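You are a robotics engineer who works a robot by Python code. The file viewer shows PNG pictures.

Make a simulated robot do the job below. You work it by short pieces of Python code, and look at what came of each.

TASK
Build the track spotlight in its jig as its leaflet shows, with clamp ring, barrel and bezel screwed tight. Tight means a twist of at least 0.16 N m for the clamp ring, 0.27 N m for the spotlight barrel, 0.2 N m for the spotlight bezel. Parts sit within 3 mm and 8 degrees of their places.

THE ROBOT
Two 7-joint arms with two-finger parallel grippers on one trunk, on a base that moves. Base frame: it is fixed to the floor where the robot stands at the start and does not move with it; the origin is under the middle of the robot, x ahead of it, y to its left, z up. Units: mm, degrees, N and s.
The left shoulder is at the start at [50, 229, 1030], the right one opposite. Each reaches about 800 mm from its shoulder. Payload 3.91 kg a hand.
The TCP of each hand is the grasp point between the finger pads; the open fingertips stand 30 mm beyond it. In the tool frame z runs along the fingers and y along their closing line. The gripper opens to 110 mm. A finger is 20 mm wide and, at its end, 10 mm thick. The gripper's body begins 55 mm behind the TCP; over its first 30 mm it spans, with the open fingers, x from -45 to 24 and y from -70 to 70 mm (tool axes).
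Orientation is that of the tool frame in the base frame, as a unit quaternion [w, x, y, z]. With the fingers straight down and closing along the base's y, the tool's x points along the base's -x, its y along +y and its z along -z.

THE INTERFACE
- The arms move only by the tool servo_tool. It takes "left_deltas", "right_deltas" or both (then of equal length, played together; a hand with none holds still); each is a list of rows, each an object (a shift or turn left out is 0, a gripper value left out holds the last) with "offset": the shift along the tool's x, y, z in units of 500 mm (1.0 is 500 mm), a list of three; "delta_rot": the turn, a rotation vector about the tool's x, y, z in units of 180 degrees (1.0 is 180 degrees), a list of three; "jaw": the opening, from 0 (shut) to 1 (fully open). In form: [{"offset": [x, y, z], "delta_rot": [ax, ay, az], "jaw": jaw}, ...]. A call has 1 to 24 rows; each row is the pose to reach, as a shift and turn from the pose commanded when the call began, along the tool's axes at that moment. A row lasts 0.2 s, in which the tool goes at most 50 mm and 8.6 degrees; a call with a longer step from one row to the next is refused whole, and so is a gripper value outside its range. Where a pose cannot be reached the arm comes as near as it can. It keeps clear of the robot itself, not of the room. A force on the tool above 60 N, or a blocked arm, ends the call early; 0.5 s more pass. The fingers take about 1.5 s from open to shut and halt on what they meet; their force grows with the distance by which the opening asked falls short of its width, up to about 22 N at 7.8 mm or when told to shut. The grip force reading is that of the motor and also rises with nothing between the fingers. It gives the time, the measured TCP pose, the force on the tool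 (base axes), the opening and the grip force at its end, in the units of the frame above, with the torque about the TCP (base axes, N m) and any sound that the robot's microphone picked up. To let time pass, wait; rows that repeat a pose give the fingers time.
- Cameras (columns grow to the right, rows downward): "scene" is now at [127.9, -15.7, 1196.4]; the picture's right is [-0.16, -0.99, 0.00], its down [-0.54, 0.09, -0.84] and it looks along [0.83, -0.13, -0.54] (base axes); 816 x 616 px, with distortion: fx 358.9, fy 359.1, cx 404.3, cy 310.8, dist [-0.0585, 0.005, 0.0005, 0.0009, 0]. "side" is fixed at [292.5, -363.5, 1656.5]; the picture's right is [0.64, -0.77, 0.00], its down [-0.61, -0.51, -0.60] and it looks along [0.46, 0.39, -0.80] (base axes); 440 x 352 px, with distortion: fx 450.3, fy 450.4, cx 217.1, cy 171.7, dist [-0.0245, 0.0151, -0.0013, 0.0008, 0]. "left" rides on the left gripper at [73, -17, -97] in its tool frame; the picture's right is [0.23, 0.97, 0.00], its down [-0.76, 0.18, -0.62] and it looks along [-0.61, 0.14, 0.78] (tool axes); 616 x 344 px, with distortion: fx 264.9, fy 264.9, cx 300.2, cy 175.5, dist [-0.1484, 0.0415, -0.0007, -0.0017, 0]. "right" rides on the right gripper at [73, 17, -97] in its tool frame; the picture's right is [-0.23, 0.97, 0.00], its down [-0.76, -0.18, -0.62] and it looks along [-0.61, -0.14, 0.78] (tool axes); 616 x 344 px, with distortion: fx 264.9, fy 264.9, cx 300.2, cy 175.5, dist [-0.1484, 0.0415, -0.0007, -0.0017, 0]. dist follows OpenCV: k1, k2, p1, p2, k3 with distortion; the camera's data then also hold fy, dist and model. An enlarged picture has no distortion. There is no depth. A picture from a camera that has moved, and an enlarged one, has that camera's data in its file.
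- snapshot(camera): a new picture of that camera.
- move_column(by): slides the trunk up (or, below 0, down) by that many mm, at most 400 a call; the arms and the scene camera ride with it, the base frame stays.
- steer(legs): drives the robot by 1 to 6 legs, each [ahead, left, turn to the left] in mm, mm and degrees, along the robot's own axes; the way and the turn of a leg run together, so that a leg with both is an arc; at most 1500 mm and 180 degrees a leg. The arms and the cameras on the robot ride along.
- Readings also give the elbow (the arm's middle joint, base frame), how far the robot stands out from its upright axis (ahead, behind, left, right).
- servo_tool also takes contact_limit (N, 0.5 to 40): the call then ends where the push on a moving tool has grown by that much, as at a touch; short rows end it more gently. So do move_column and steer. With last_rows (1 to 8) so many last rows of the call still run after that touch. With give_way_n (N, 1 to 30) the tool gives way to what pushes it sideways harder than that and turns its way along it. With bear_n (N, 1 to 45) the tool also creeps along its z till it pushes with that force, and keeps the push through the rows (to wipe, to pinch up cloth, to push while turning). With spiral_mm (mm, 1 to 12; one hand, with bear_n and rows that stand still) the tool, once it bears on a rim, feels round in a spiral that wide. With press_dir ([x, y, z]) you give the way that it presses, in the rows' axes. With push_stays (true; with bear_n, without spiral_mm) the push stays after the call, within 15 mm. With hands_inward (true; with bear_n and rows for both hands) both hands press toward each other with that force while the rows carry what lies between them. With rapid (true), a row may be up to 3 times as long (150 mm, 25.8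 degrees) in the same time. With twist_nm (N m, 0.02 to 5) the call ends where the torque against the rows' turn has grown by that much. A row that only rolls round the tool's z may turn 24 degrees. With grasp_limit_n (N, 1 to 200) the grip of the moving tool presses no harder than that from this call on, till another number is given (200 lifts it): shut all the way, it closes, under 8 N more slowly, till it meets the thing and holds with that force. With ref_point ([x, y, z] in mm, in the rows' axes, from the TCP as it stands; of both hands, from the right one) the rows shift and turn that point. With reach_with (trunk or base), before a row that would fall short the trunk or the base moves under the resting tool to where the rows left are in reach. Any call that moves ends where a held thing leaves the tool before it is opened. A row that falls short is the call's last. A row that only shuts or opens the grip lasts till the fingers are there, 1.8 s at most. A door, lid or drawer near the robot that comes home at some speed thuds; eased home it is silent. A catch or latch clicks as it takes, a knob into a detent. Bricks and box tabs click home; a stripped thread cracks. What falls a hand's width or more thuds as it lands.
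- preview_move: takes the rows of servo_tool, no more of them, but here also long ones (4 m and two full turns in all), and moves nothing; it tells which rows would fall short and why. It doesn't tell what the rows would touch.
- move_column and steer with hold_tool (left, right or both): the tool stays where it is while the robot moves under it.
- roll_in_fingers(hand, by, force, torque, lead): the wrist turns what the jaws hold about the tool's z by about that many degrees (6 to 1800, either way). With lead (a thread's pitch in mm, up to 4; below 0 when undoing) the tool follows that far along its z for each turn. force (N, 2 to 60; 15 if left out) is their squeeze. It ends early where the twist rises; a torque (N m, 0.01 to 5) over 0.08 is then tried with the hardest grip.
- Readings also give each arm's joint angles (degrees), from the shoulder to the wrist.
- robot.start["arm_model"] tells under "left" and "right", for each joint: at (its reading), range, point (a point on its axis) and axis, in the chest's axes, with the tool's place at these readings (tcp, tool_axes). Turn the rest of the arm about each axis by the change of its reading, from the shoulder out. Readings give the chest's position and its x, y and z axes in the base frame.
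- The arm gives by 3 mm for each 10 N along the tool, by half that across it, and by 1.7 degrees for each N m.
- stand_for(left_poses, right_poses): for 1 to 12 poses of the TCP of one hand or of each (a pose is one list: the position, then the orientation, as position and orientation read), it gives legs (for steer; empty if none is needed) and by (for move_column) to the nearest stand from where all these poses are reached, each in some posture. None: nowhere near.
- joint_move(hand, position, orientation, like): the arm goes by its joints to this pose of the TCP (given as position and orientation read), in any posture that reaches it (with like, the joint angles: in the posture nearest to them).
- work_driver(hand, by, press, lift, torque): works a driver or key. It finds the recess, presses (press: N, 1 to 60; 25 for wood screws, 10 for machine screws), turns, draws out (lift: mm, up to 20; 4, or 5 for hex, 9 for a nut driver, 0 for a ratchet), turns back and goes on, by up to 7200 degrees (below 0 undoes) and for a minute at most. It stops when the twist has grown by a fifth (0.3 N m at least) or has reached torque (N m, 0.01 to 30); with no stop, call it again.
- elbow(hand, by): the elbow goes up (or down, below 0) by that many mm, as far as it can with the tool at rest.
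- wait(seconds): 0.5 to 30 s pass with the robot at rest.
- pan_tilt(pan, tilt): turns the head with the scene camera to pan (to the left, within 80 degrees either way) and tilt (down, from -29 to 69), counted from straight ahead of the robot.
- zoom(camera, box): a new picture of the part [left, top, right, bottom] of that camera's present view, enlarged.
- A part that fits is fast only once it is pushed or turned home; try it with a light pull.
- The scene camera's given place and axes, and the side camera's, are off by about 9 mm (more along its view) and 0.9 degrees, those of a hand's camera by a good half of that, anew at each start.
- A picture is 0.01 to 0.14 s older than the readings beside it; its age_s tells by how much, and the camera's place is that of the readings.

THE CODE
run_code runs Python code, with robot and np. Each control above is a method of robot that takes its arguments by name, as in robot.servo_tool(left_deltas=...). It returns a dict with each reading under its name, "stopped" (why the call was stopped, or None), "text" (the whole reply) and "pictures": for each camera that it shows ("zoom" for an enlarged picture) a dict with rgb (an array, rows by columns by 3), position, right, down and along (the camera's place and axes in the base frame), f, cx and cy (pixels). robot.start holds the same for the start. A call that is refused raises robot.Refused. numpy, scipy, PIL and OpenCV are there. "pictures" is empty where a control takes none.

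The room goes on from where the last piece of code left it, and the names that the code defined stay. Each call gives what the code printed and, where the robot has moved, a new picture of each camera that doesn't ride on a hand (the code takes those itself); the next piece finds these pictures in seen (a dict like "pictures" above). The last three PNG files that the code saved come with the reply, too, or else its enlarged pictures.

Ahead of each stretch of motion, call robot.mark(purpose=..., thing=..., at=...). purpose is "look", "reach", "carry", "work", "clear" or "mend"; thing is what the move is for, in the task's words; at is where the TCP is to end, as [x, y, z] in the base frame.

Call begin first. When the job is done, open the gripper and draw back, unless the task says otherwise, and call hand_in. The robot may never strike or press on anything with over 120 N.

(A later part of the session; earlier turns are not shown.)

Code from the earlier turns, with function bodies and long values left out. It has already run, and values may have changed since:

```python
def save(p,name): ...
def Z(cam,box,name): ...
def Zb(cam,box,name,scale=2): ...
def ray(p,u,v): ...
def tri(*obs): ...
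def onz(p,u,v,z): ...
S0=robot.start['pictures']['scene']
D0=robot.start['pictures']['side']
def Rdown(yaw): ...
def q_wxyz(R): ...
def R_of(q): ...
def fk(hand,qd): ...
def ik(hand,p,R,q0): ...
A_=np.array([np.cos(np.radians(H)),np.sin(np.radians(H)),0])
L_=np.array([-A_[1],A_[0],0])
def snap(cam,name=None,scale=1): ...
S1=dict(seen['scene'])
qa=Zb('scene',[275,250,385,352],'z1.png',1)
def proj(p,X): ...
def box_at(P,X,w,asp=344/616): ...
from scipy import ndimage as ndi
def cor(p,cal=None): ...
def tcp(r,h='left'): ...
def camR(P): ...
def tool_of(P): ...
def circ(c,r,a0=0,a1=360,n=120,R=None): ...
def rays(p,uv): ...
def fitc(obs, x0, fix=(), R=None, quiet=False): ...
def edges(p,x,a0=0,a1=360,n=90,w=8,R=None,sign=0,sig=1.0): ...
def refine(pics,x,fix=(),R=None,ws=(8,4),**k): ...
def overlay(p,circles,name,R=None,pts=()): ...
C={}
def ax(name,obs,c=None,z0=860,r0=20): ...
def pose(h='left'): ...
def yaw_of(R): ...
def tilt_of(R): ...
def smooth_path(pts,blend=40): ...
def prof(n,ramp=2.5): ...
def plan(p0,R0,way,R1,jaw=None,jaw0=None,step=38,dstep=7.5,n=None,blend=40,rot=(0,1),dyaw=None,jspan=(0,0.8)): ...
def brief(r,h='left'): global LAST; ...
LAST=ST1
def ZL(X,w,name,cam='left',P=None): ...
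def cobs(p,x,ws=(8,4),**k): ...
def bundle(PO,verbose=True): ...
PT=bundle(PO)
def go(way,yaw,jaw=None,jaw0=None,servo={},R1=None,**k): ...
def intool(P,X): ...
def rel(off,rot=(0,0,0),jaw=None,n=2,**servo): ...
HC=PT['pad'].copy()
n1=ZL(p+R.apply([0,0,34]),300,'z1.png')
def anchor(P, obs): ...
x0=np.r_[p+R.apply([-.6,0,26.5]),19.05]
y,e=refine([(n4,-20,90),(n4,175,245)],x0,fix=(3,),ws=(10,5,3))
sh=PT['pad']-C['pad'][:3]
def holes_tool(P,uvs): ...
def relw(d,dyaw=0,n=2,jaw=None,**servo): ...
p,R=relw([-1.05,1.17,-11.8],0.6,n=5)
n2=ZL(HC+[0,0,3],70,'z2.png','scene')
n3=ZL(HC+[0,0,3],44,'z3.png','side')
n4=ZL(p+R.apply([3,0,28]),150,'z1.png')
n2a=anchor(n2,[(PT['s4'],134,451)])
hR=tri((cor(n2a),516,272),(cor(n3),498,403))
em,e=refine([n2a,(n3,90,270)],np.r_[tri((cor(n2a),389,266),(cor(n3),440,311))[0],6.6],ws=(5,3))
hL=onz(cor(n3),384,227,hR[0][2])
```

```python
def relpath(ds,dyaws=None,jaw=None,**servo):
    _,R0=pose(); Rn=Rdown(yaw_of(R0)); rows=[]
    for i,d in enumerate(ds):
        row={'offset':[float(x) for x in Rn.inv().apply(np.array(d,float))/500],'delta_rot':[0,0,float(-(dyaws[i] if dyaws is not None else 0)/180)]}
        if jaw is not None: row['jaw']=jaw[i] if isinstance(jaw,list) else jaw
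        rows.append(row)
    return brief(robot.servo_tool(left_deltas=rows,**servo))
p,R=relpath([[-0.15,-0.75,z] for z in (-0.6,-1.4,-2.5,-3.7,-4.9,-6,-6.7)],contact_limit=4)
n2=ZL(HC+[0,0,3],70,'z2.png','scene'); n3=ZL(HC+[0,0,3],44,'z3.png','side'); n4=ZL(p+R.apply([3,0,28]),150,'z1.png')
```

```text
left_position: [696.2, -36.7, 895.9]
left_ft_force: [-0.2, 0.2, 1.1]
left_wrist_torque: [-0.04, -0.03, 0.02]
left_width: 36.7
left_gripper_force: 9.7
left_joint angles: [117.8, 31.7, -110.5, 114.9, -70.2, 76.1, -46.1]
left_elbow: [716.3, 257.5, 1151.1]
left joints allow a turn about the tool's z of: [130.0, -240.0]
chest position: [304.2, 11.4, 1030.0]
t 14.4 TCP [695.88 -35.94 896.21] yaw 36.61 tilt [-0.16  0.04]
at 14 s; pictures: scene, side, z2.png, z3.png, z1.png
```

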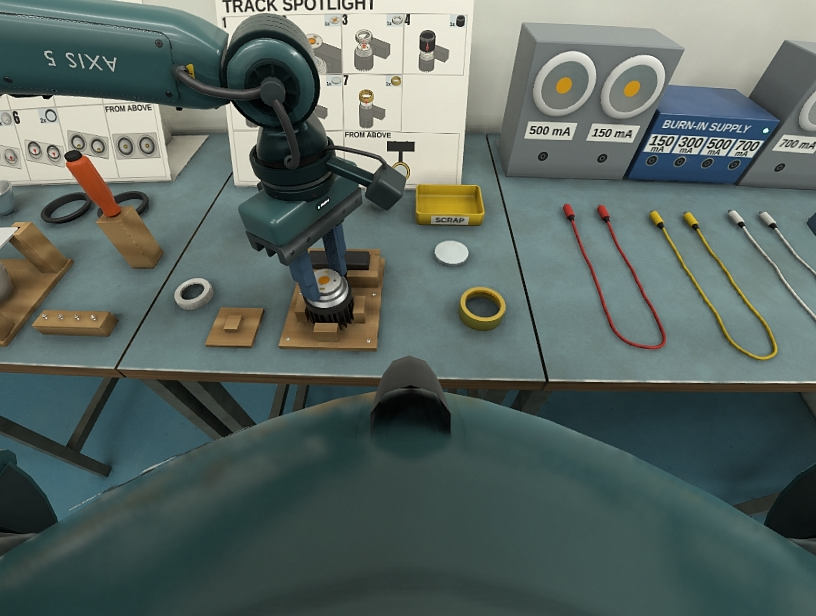

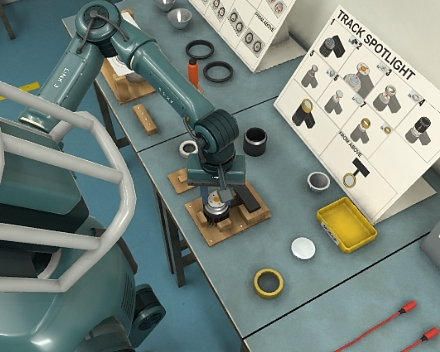

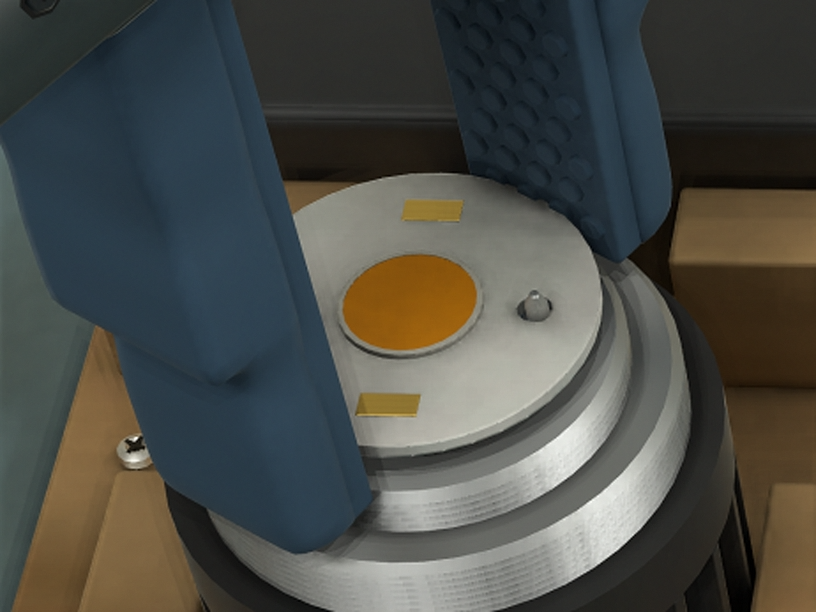

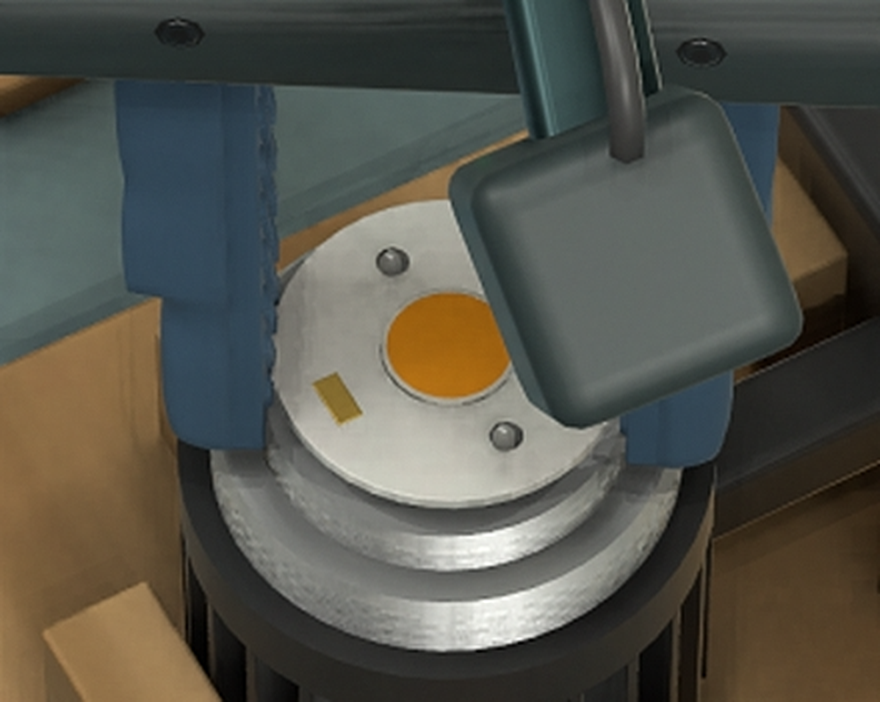

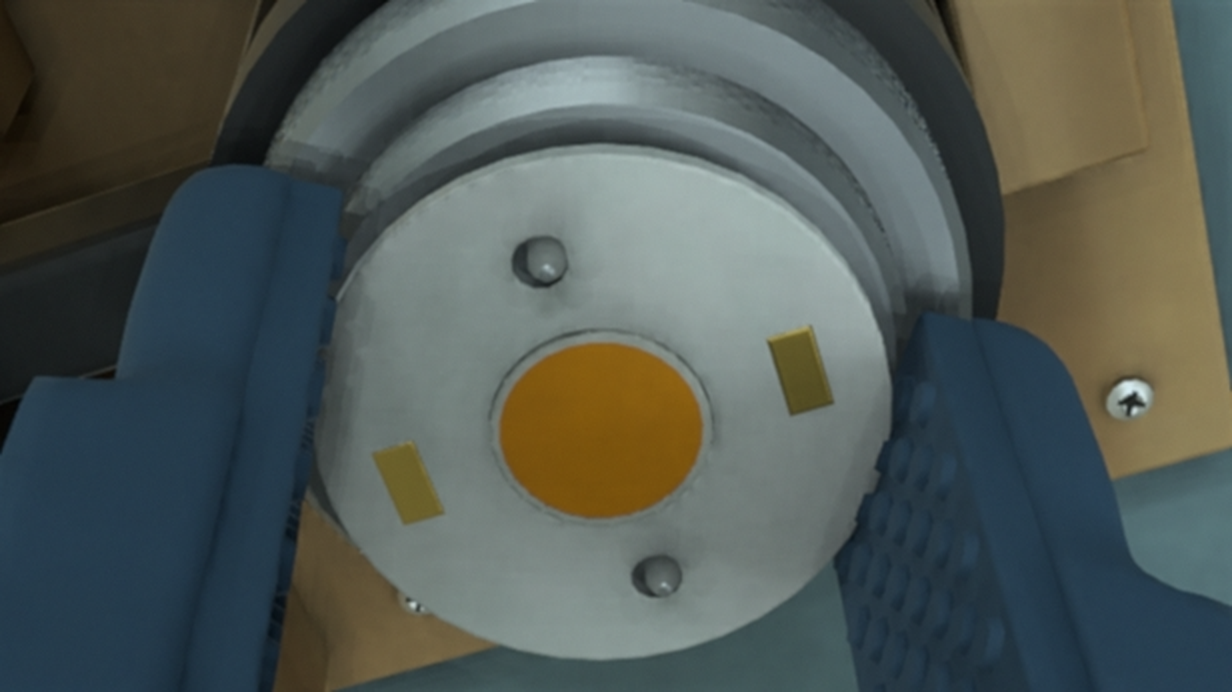

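```python
print('driver',tri((cor(S0),246,209),(cor(D0),192,60),(cor(S1),73,156)))
print({k:v for k,v in robot.snapshot(camera='left').items() if k!='pictures'})
robot.mark(purpose='clear',thing='LED board',at=[696,-36,895.5])
p,R=relpath([[0,0,-0.6],[0,0,-0.6],[0,0,-0.6]],jaw=[0,0.46,0.46])
RC=PT['ring0'].copy()
robot.mark(purpose='reach',thing='clamp ring',at=[803.2,138.9,832])
p,R=go([[p[0],p[1],935],[RC[0],RC[1],925],[RC[0],RC[1],856]],45,jaw=0.58,jaw0=0.46,blend=50,step=36)
n2=ZL(HC+[0,0,3],70,'z2.png','scene'); n3=ZL(RC+[0,0,8],90,'z3.png','scene'); n4=ZL(RC,220,'z1.png')
y,e=refine([n4],np.r_[RC,23.8],fix=(2,),ws=(14,6,3)); print(y,e,intool(n4,y))
y2,e=refine([n4],y*[1,1,1,0]+[0,0,0,23.8],fix=(3,),ws=(4,3)); print(y2,e,intool(n4,y2))
overlay(n4,[y],'z1.png')
```

```text
driver (array([911.18, 212.51, 973.96]), [1.96, 2.57, 2.24])
{'stopped': None, 'text': 'taken', 'taken': ''}
left_position: [695.5, -35.1, 894.4]
left_ft_force: [0.0, -0.5, -0.8]
left_mean force: [-0.19, -0.01, 0.15]
left_wrist_torque: [0.0, 0.02, -0.01]
left_width: 50.7
left_gripper_force: 0.1
left_joint angles: [117.7, 31.7, -110.6, 114.9, -70.3, 76.0, -46.0]
left_elbow: [716.3, 257.5, 1151.1]
left joints allow a turn about the tool's z of: [130.0, -240.0]
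chest position: [304.3, 11.3, 1029.9]
t 15.3 TCP [696.69 -36.17 895.08] yaw 36.58 tilt [-0.18 -0.07]
left_position: [801.3, 140.5, 855.2]
left_ft_force: [-0.2, 0.4, 0.3]
left_wrist_torque: [-0.01, 0.01, 0.02]
left_width: 63.9
left_gripper_force: 0.2
left_joint angles: [116.5, 62.6, -119.3, 111.8, -80.7, 80.7, -68.6]
left_elbow: [665.1, 403.5, 1090.0]
left joints allow a turn about the tool's z of: [100.0, -240.0]
chest position: [304.2, 11.4, 1029.5]
t 18.0 TCP [802.14 140.21 856.54] yaw 45.07 tilt [-0.16 -0.05]
[803.09 140.49 810.85  23.88] 0.079 [-1.16 -0.51 45.96]
[802.68 140.27 810.44  23.8 ] 0.187 [-0.73 -0.37 46.37]
at 18 s; pictures: scene, side, z2.png, z3.png, z1.png
```

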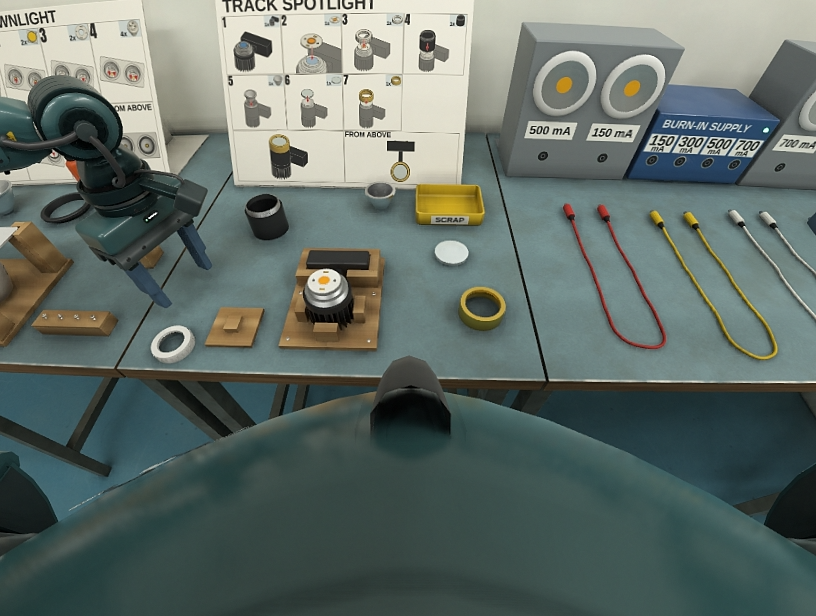

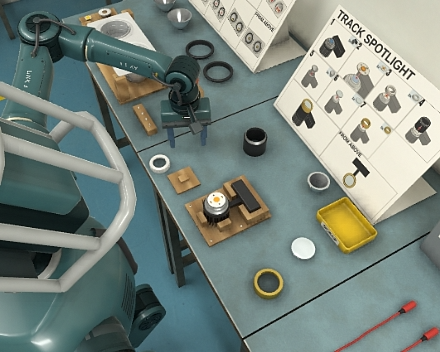

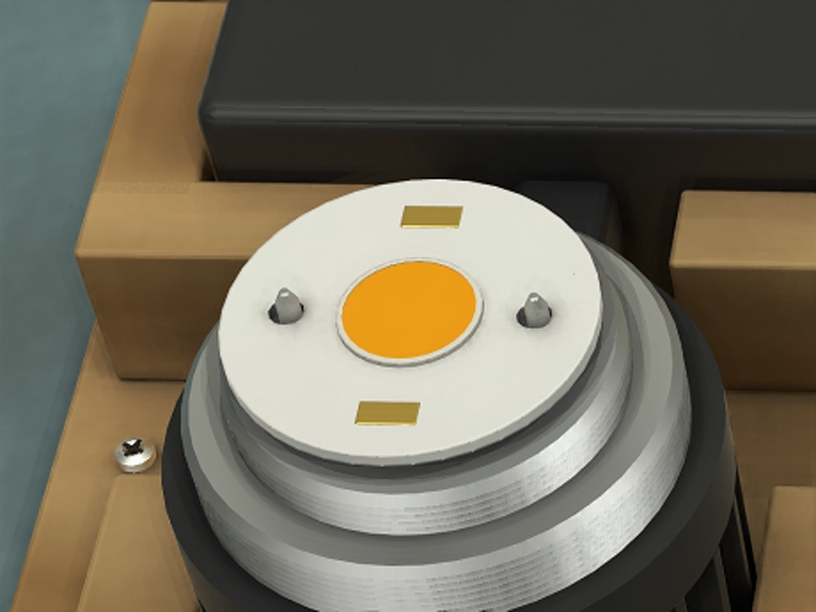

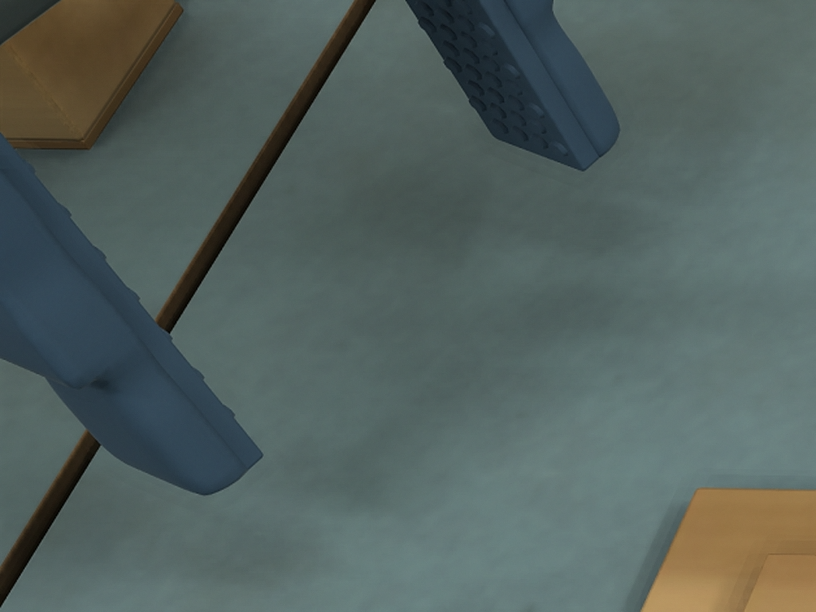

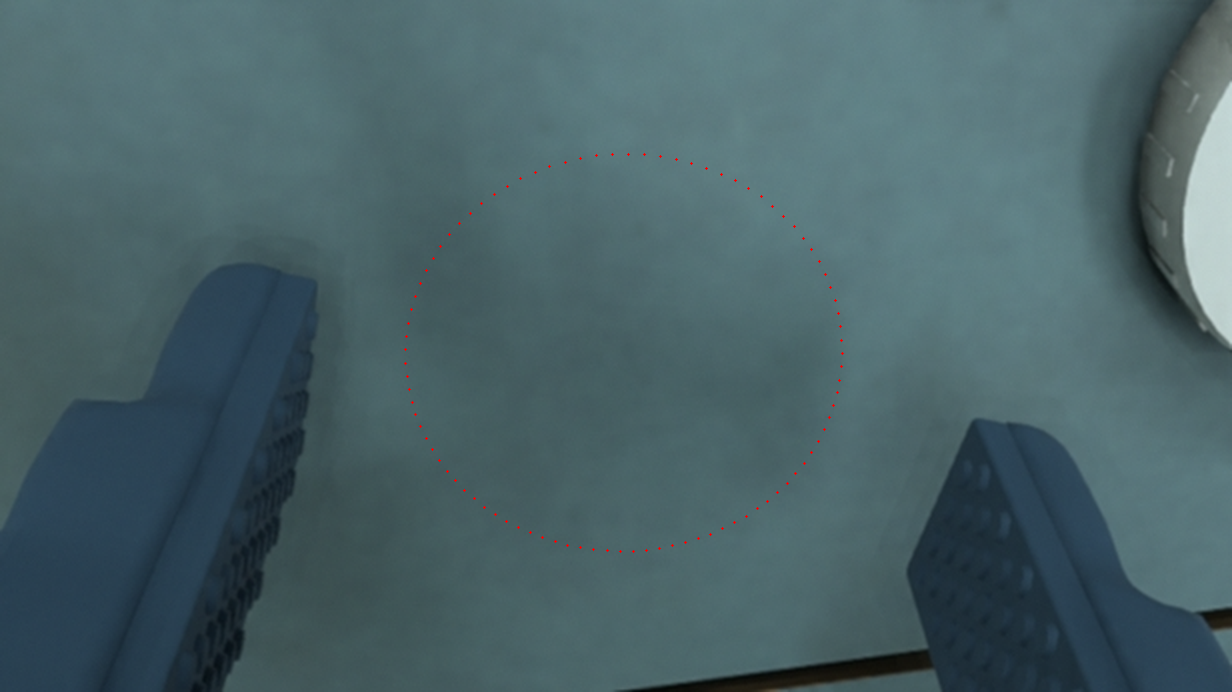

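```python
S2=dict(seen['scene']); S2['cam']='scene'; D2=dict(seen['side']); D2['cam']='side'
X=tri((cor(S2),171,340),(cor(D2),160,162)); print(X)
X=onz(cor(S2),171,340,810.85)
n3=ZL(X,80,'z3.png','scene'); n5=ZL(X,50,'z2.png','side'); n4=ZL(X,200,'z1.png')
y,e=refine([n3,n5],np.r_[X,23.8],fix=(2,),ws=(16,8,3)); print(y,e)
y,e=refine([n3,n5],y,ws=(4,3)); print(y,e,y[:3]@A_,y[:3]@L_)
overlay(n3,[y],'z3.png'); overlay(n5,[y],'z2.png'); overlay(n4,[y],'z1.png')
RC2=y[:3].copy()
```

```text
(array([724.77, 163.69, 810.92]), [0.29, 0.29])
[723.28 164.35 810.85  23.77] 0.065
[723.14 164.25 811.04  23.76] 0.062 614.8048762293075 414.6358563284462
at 18 s; pictures: z3.png, z2.png, z1.png
```

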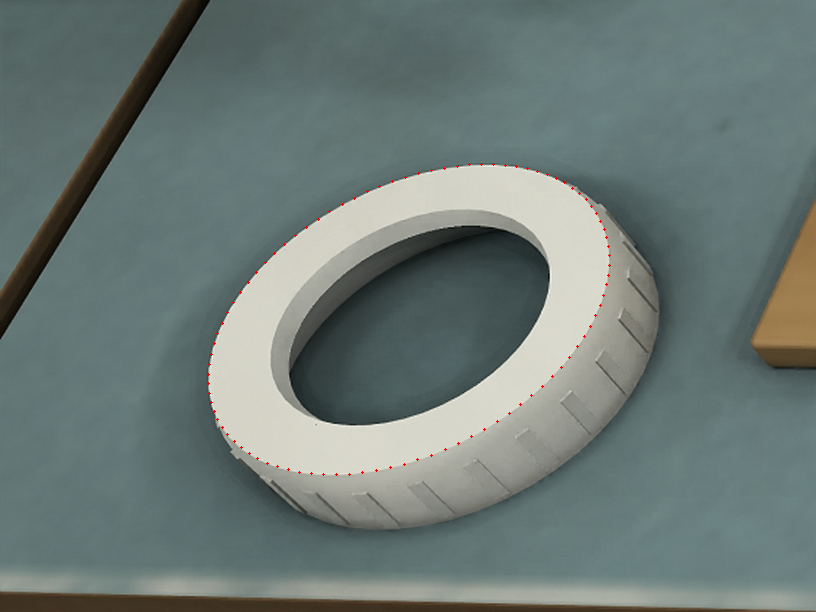

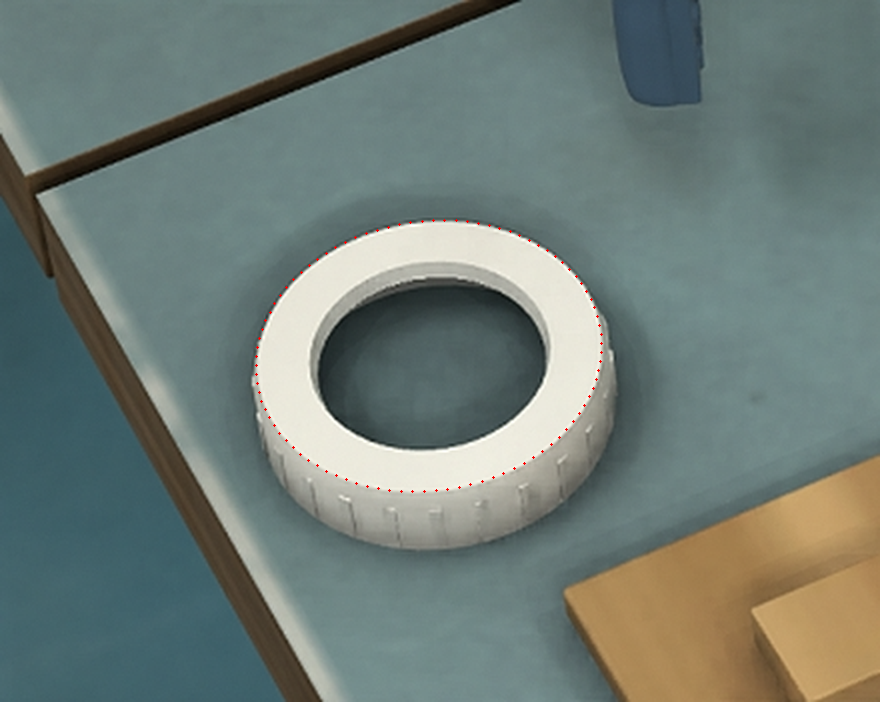

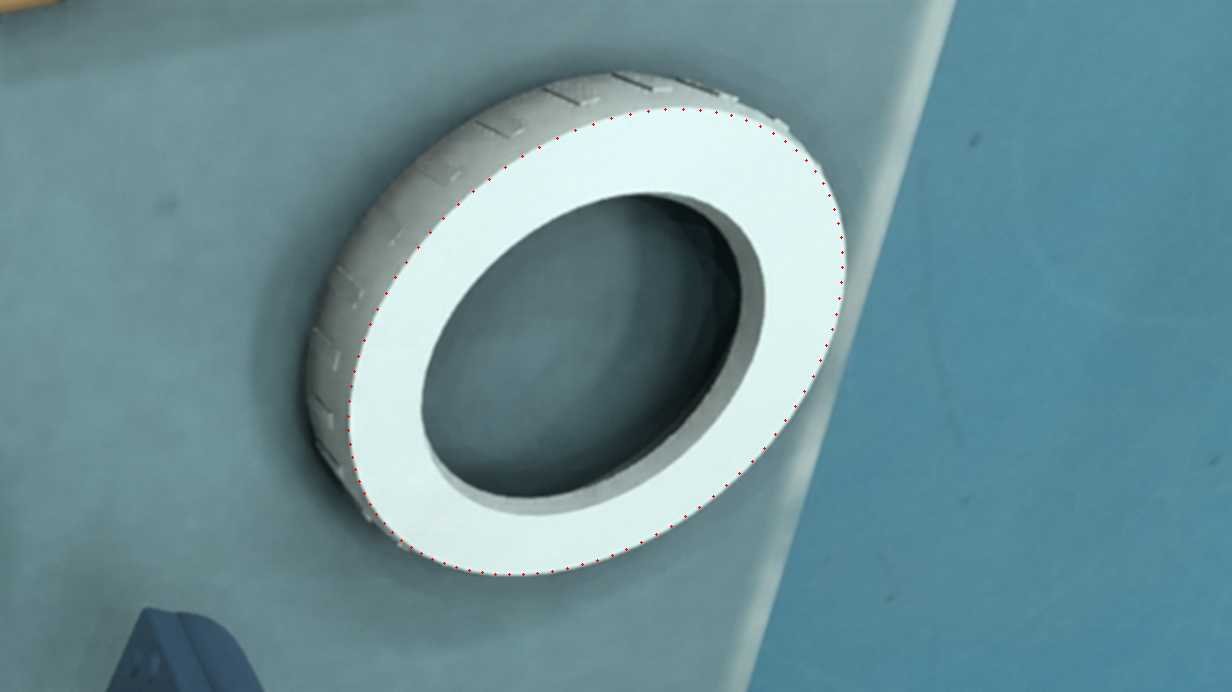

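```python
robot.mark(purpose='reach',thing='clamp ring',at=[723.2,164.3,832])
p,R=go([[RC2[0],RC2[1],858],[RC2[0],RC2[1],846]],80,blend=25,step=30)
n4=ZL(RC2,220,'z1.png')
y,e=refine([n4],np.r_[RC2,23.8],fix=(2,),ws=(20,8,3)); print(y,e,intool(n4,y))
y2,e=refine([n4],y*[1,1,1,0]+[0,0,0,23.77],fix=(3,),ws=(4,3)); print(y2,e,intool(n4,y2))
overlay(n4,[y2],'z1.png')
```

```text
left_position: [720.9, 163.4, 845.2]
left_ft_force: [0.8, 1.3, 0.0]
left_wrist_torque: [0.01, 0.03, 0.01]
left_width: 63.9
left_gripper_force: 0.0
left_joint angles: [120.6, 73.6, -122.4, 130.7, -85.7, 82.5, -24.4]
left_elbow: [626.1, 445.6, 1072.4]
left joints allow a turn about the tool's z of: [140.0, -190.0]
chest position: [305.9, 10.4, 1028.8]
t 20.3 TCP [721.85 164.12 844.86] yaw 80.26 tilt [0.16 0.06]
[722.58 164.72 811.04  23.72] 0.034 [-0.66 -0.53 33.83]
[722.57 164.88 810.75  23.77] 0.032 [-0.82 -0.49 34.11]
at 20 s; pictures: scene, side, z1.png
```

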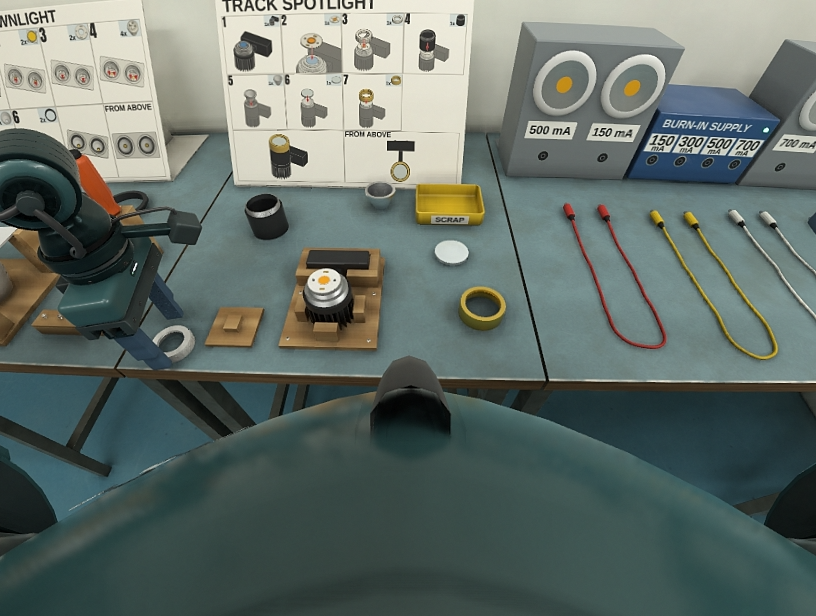

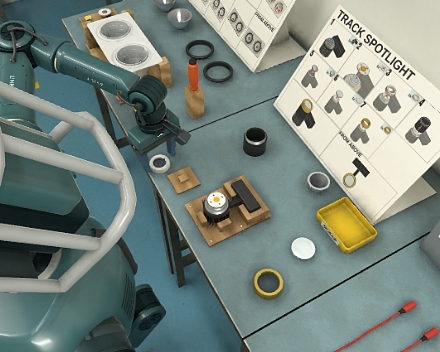

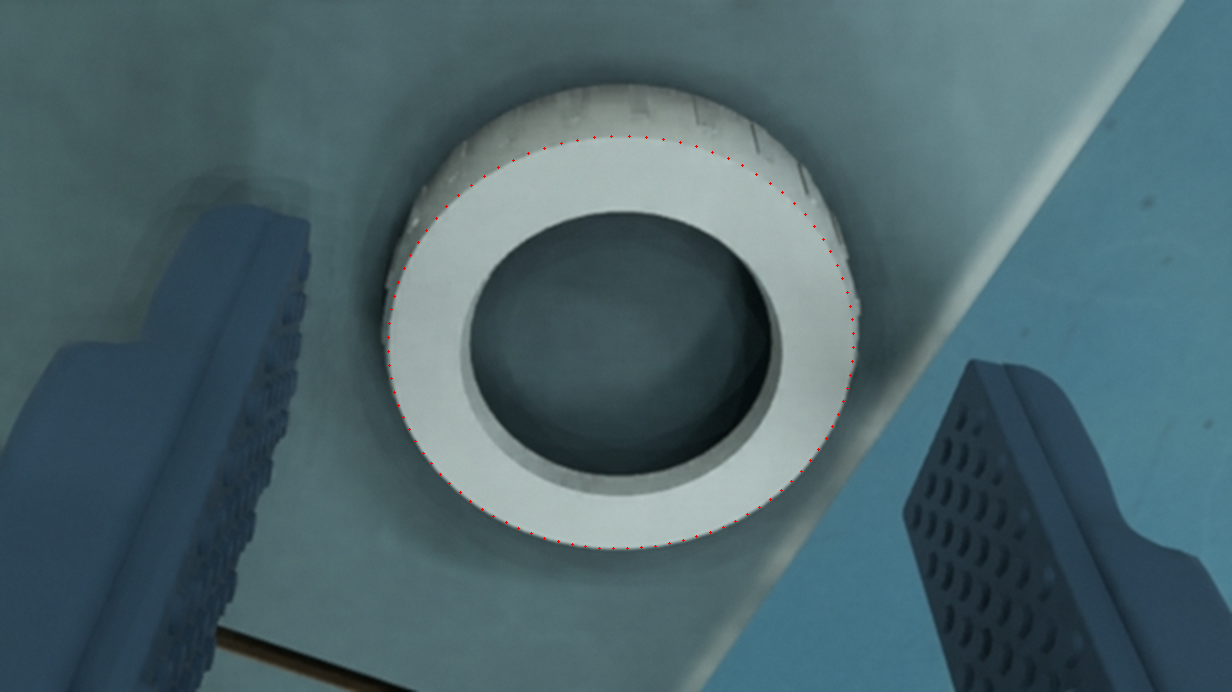

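```python
def relt(off,n=5,jaw=None,jaw0=None,dyaw=0,**servo):
    rows=[]
    for u in (prof(n) if n>3 else np.arange(1,n+1)/n):
        row={'offset':[float(x)*u/500 for x in off],'delta_rot':[0,0,float(-dyaw*u/180)]}
        if jaw is not None: row['jaw']=float(jaw if jaw0 is None else jaw0+(jaw-jaw0)*u)
        rows.append(row)
    return brief(robot.servo_tool(left_deltas=rows,**servo))
p,R=relt([-0.7,-0.3,13.0],n=4,jaw=0.51,jaw0=0.58)
n4=ZL(RC2,240,'z1.png')
y,e=refine([n4],np.r_[RC2,23.8],fix=(2,),ws=(20,8,3)); print(y,e,intool(n4,y))
y2,e=refine([n4],y*[1,1,1,0]+[0,0,0,23.77],fix=(3,),ws=(4,3)); print(y2,e,intool(n4,y2))
overlay(n4,[y2],'z1.png')
```

```text
left_position: [723.4, 164.4, 832.3]
left_ft_force: [0.0, -0.6, 0.0]
left_wrist_torque: [-0.03, -0.03, 0.03]
left_width: 57.3
left_gripper_force: 0.0
left_joint angles: [118.6, 73.5, -123.2, 130.4, -87.8, 80.8, -24.4]
left_elbow: [628.6, 446.6, 1066.6]
left joints allow a turn about the tool's z of: [140.0, -190.0]
chest position: [305.9, 10.3, 1028.8]
t 21.6 TCP [723.82 165.8  831.23] yaw 80.37 tilt [0.22 0.11]
[723.23 165.53 811.04  23.69] 0.052 [ 0.42  0.6  20.18]
[723.21 165.78 810.65  23.77] 0.047 [ 0.17  0.67 20.58]
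at 22 s; pictures: scene, side, z1.png
```

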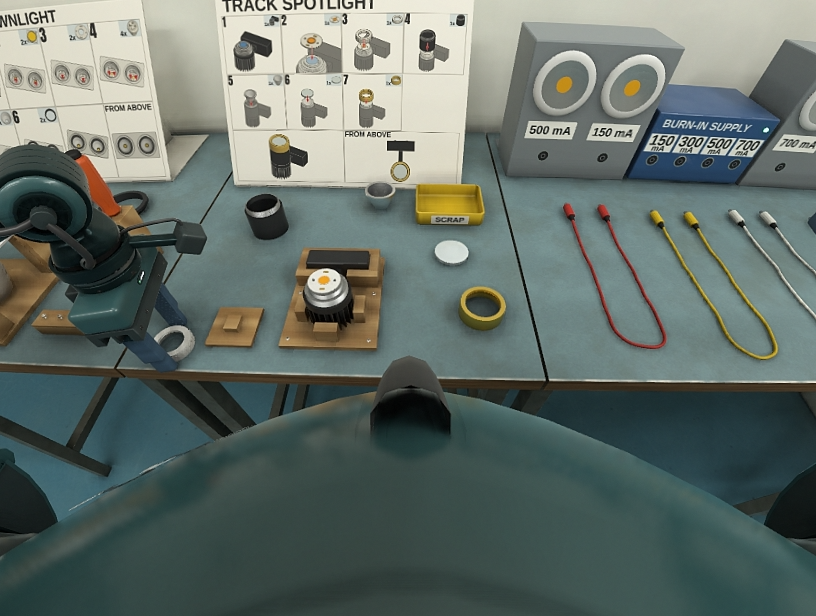

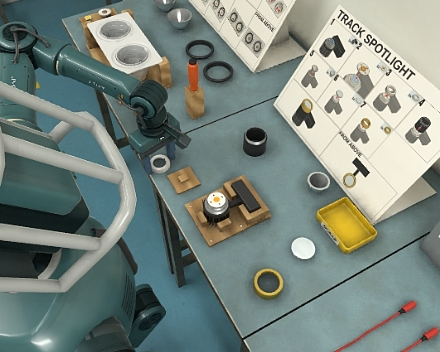

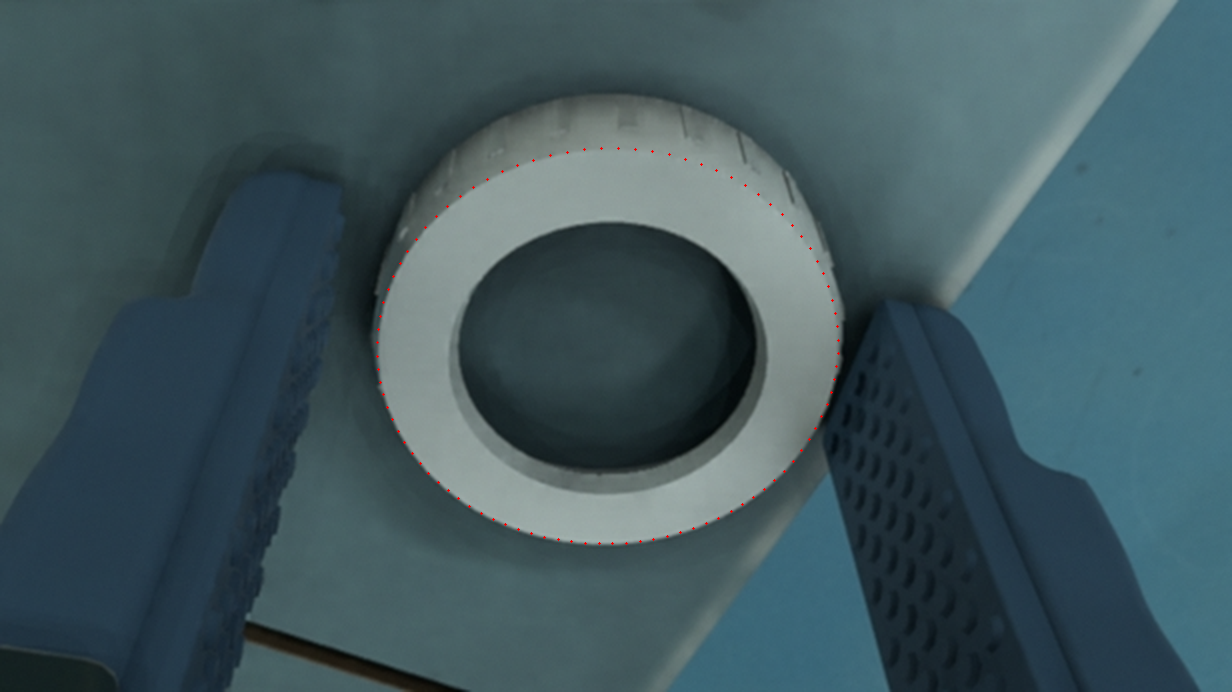

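```python
p,R=rel([0,0,0],jaw=0,n=1,grasp_limit_n=15)
assert 44<LAST['left_width']<51
robot.mark(purpose='carry',thing='clamp ring',at=[696.2,-35.8,897])
p,R=go([[p[0],p[1],928],[HC[0],HC[1],928],[HC[0],HC[1],908]],180,blend=55,step=32,dstep=8.3,rot=(0.04,0.96))
n2=ZL(HC+[0,0,6],90,'z2.png','scene'); n3=ZL(HC+[0,0,6],56,'z3.png','side'); n4=ZL(p+R.apply([3,0,28]),280,'z1.png')
```

```text
left_position: [723.4, 164.4, 832.2]
left_ft_force: [0.3, -0.5, 0.2]
left_mean force: [0.27, 0.16, 0.11]
left_wrist_torque: [0.0, -0.01, -0.01]
left_width: 48.5
left_gripper_force: 14.2
left_joint angles: [118.6, 73.5, -123.2, 130.4, -87.8, 80.8, -24.4]
left_elbow: [626.3, 444.3, 1070.1]
left joints allow a turn about the tool's z of: [140.0, -190.0]
chest position: [305.9, 10.4, 1028.8]
t 22.3 TCP [723.72 165.88 831.11] yaw 80.37 tilt [0.22 0.1 ]
left_position: [692.8, -37.3, 908.4]
left_ft_force: [0.8, 0.6, 0.5]
left_wrist_torque: [0.0, -0.01, -0.01]
left_width: 48.4
left_gripper_force: 14.4
left_joint angles: [126.3, 28.7, -117.7, 114.5, -63.3, 71.1, 94.1]
left_elbow: [696.6, 249.8, 1188.3]
left joints allow a turn about the tool's z of: [270.0, -100.0]
chest position: [306.0, 10.3, 1029.3]
t 25.8 TCP [692.97 -36.27 908.78] yaw 179.82 tilt [-0.1   0.18]
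at 26 s; pictures: scene, side, z2.png, z3.png, z1.png
```

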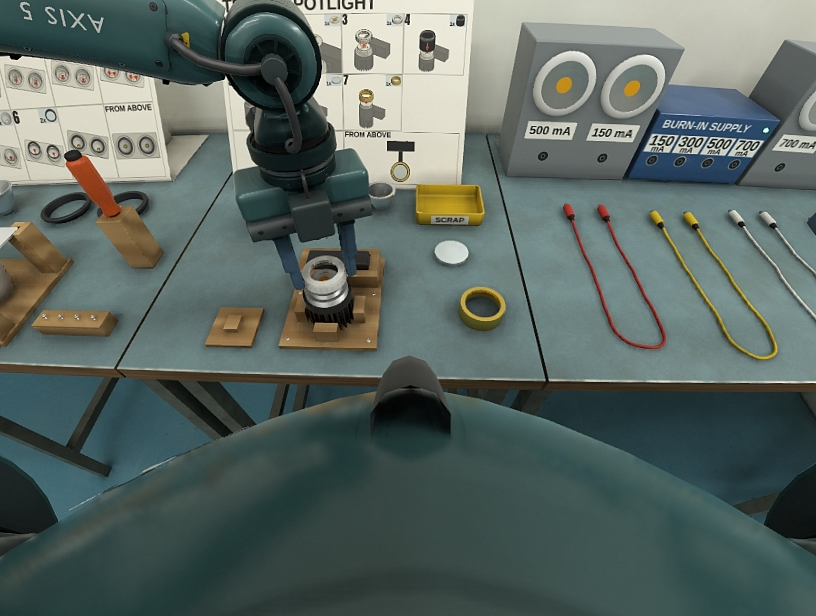

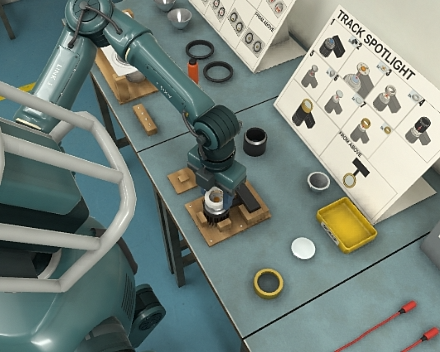

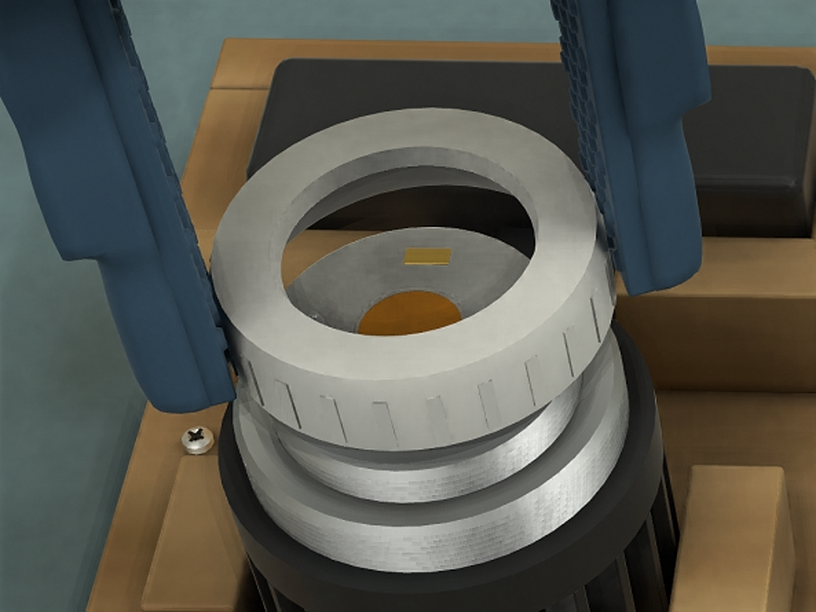

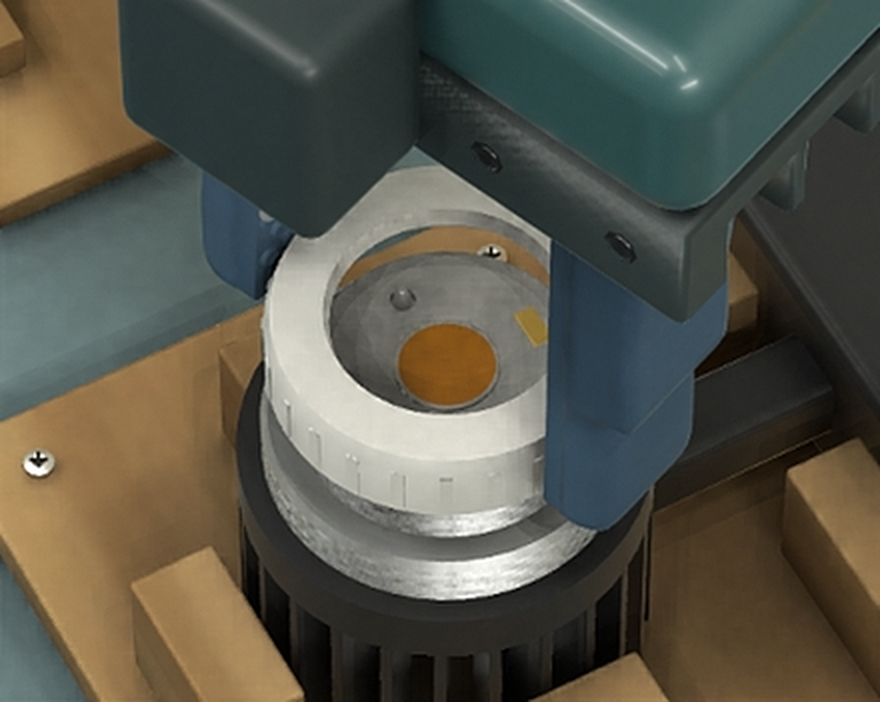

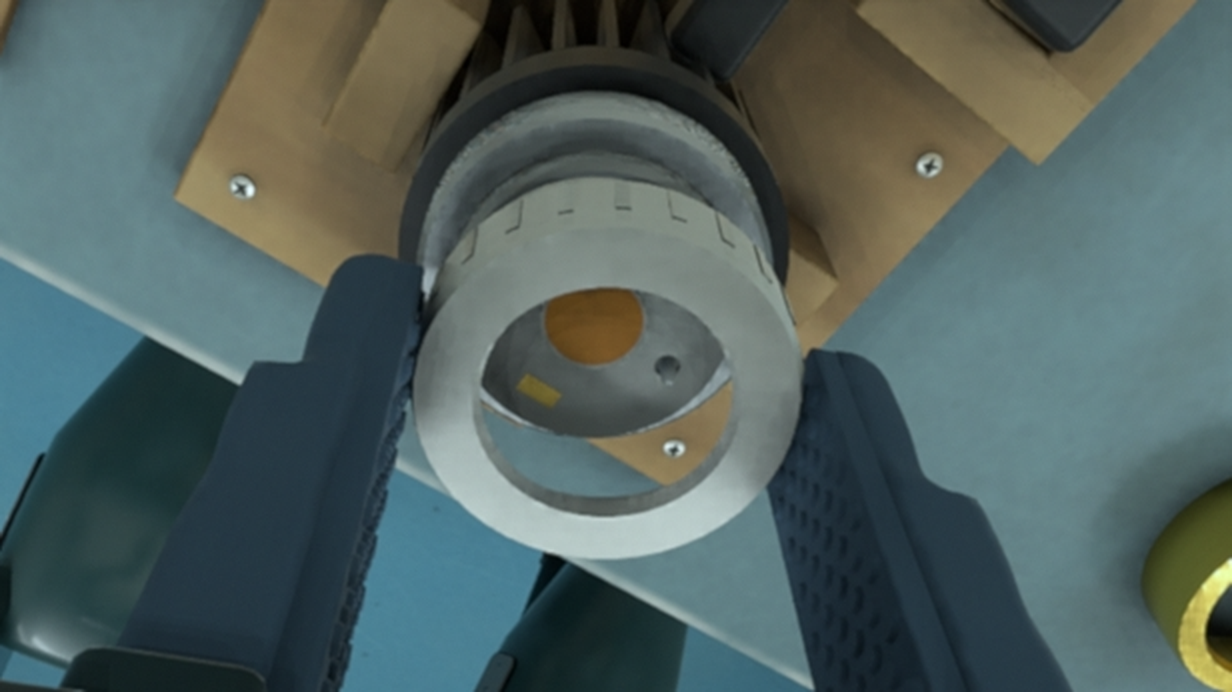

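```python
def screw_px(P,X,w=3.0):
    # dark cross centroid near the predicted place of a screw
    q=cor(P); s=q.get('scale',1); c=(proj(q,X)[0]+.5)/s-.5; g=P['rgb'].astype(float)
    k=q['f']/((X-q['position'])@q['along']); rad=int(w*k*1.6)+2
    u0,v0=int(round(c[0])),int(round(c[1])); sub=g[max(v0-rad,0):v0+rad+1,max(u0-rad,0):u0+rad+1]
    sat=(sub[...,0]-sub[...,2])/(sub.sum(2)/3+8)
    m=ndi.binary_fill_holes(ndi.binary_closing(ndi.gaussian_filter(sat,.7)<0.25,iterations=1))
    lab,nl=ndi.label(m); i=np.argmax(ndi.sum(m,lab,range(1,nl+1)))+1; m=lab==i
    yy,xx=np.nonzero(m); return (np.array([xx.mean()+max(u0-rad,0),yy.mean()+max(v0-rad,0)])+.5)*s-.5
print(proj(cor(n2),PT['s4']),screw_px(n2,PT['s4']),proj(cor(qa),PT['s4']),screw_px(qa,PT['s4']),proj(cor(n3),PT['s1']))
n2a=anchor(n2,[(PT['s4'],196,439)])
x0=np.r_[tri((cor(n2a),406,243),(cor(n3),440,308))[0],16.6]; print(x0)
yi,e=refine([n2a,(n3,90,270)],x0,ws=(10,5,3)); print('inner',yi,e)
yo,e=refine([n2a,(n3,110,260)],np.r_[yi[:3],23.77],ws=(5,3)); print('outer',yo,e)
yo1,e=refine([n2a],np.r_[yi[:3],23.77],fix=(3,),ws=(5,3)); print('outer scene only',yo1,e)
n4a=anchor(n4,[(PT['s1'],242,186),(PT['s2'],930,165),(PT['s3'],674,448)])
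yh,e=refine([n4a],np.r_[yo[:3],23.77],fix=(3,),ws=(8,5,3)); print('hand',yh,e,intool(n4a,yh))
print(HC)
overlay(n2a,[yi,yo,C['t1top'],C['t2top']],'z2.png'); overlay(n3,[yi,yo],'z3.png'); overlay(n4a,[yh,C['t1top'],C['t2top']],'z1.png')
```

```text
[[197.68 438.81]] [225.34 443.91] [[232.04 255.54]] [251.01 259.11] [[ 39.21 462.13]]
anchor [[-0.02, -0.24, -0.03]]
[693.14 -37.38 889.57  16.6 ]
inner [694.11 -37.65 888.98  16.51] 0.037
outer [693.66 -37.63 889.4   23.67] 0.061
outer scene only [695.17 -37.7  887.96  23.77] 0.031
anchor [[0.74, -1.21, -0.6], [1.2, -1.65, 0.32], [0.64, -1.8, 0.04]]
hand [693.9  -37.74 887.92  23.77] 0.038 [ 0.1  -0.02 20.78]
[696.19 -35.79 868.76]
at 26 s; pictures: z2.png, z3.png, z1.png
```

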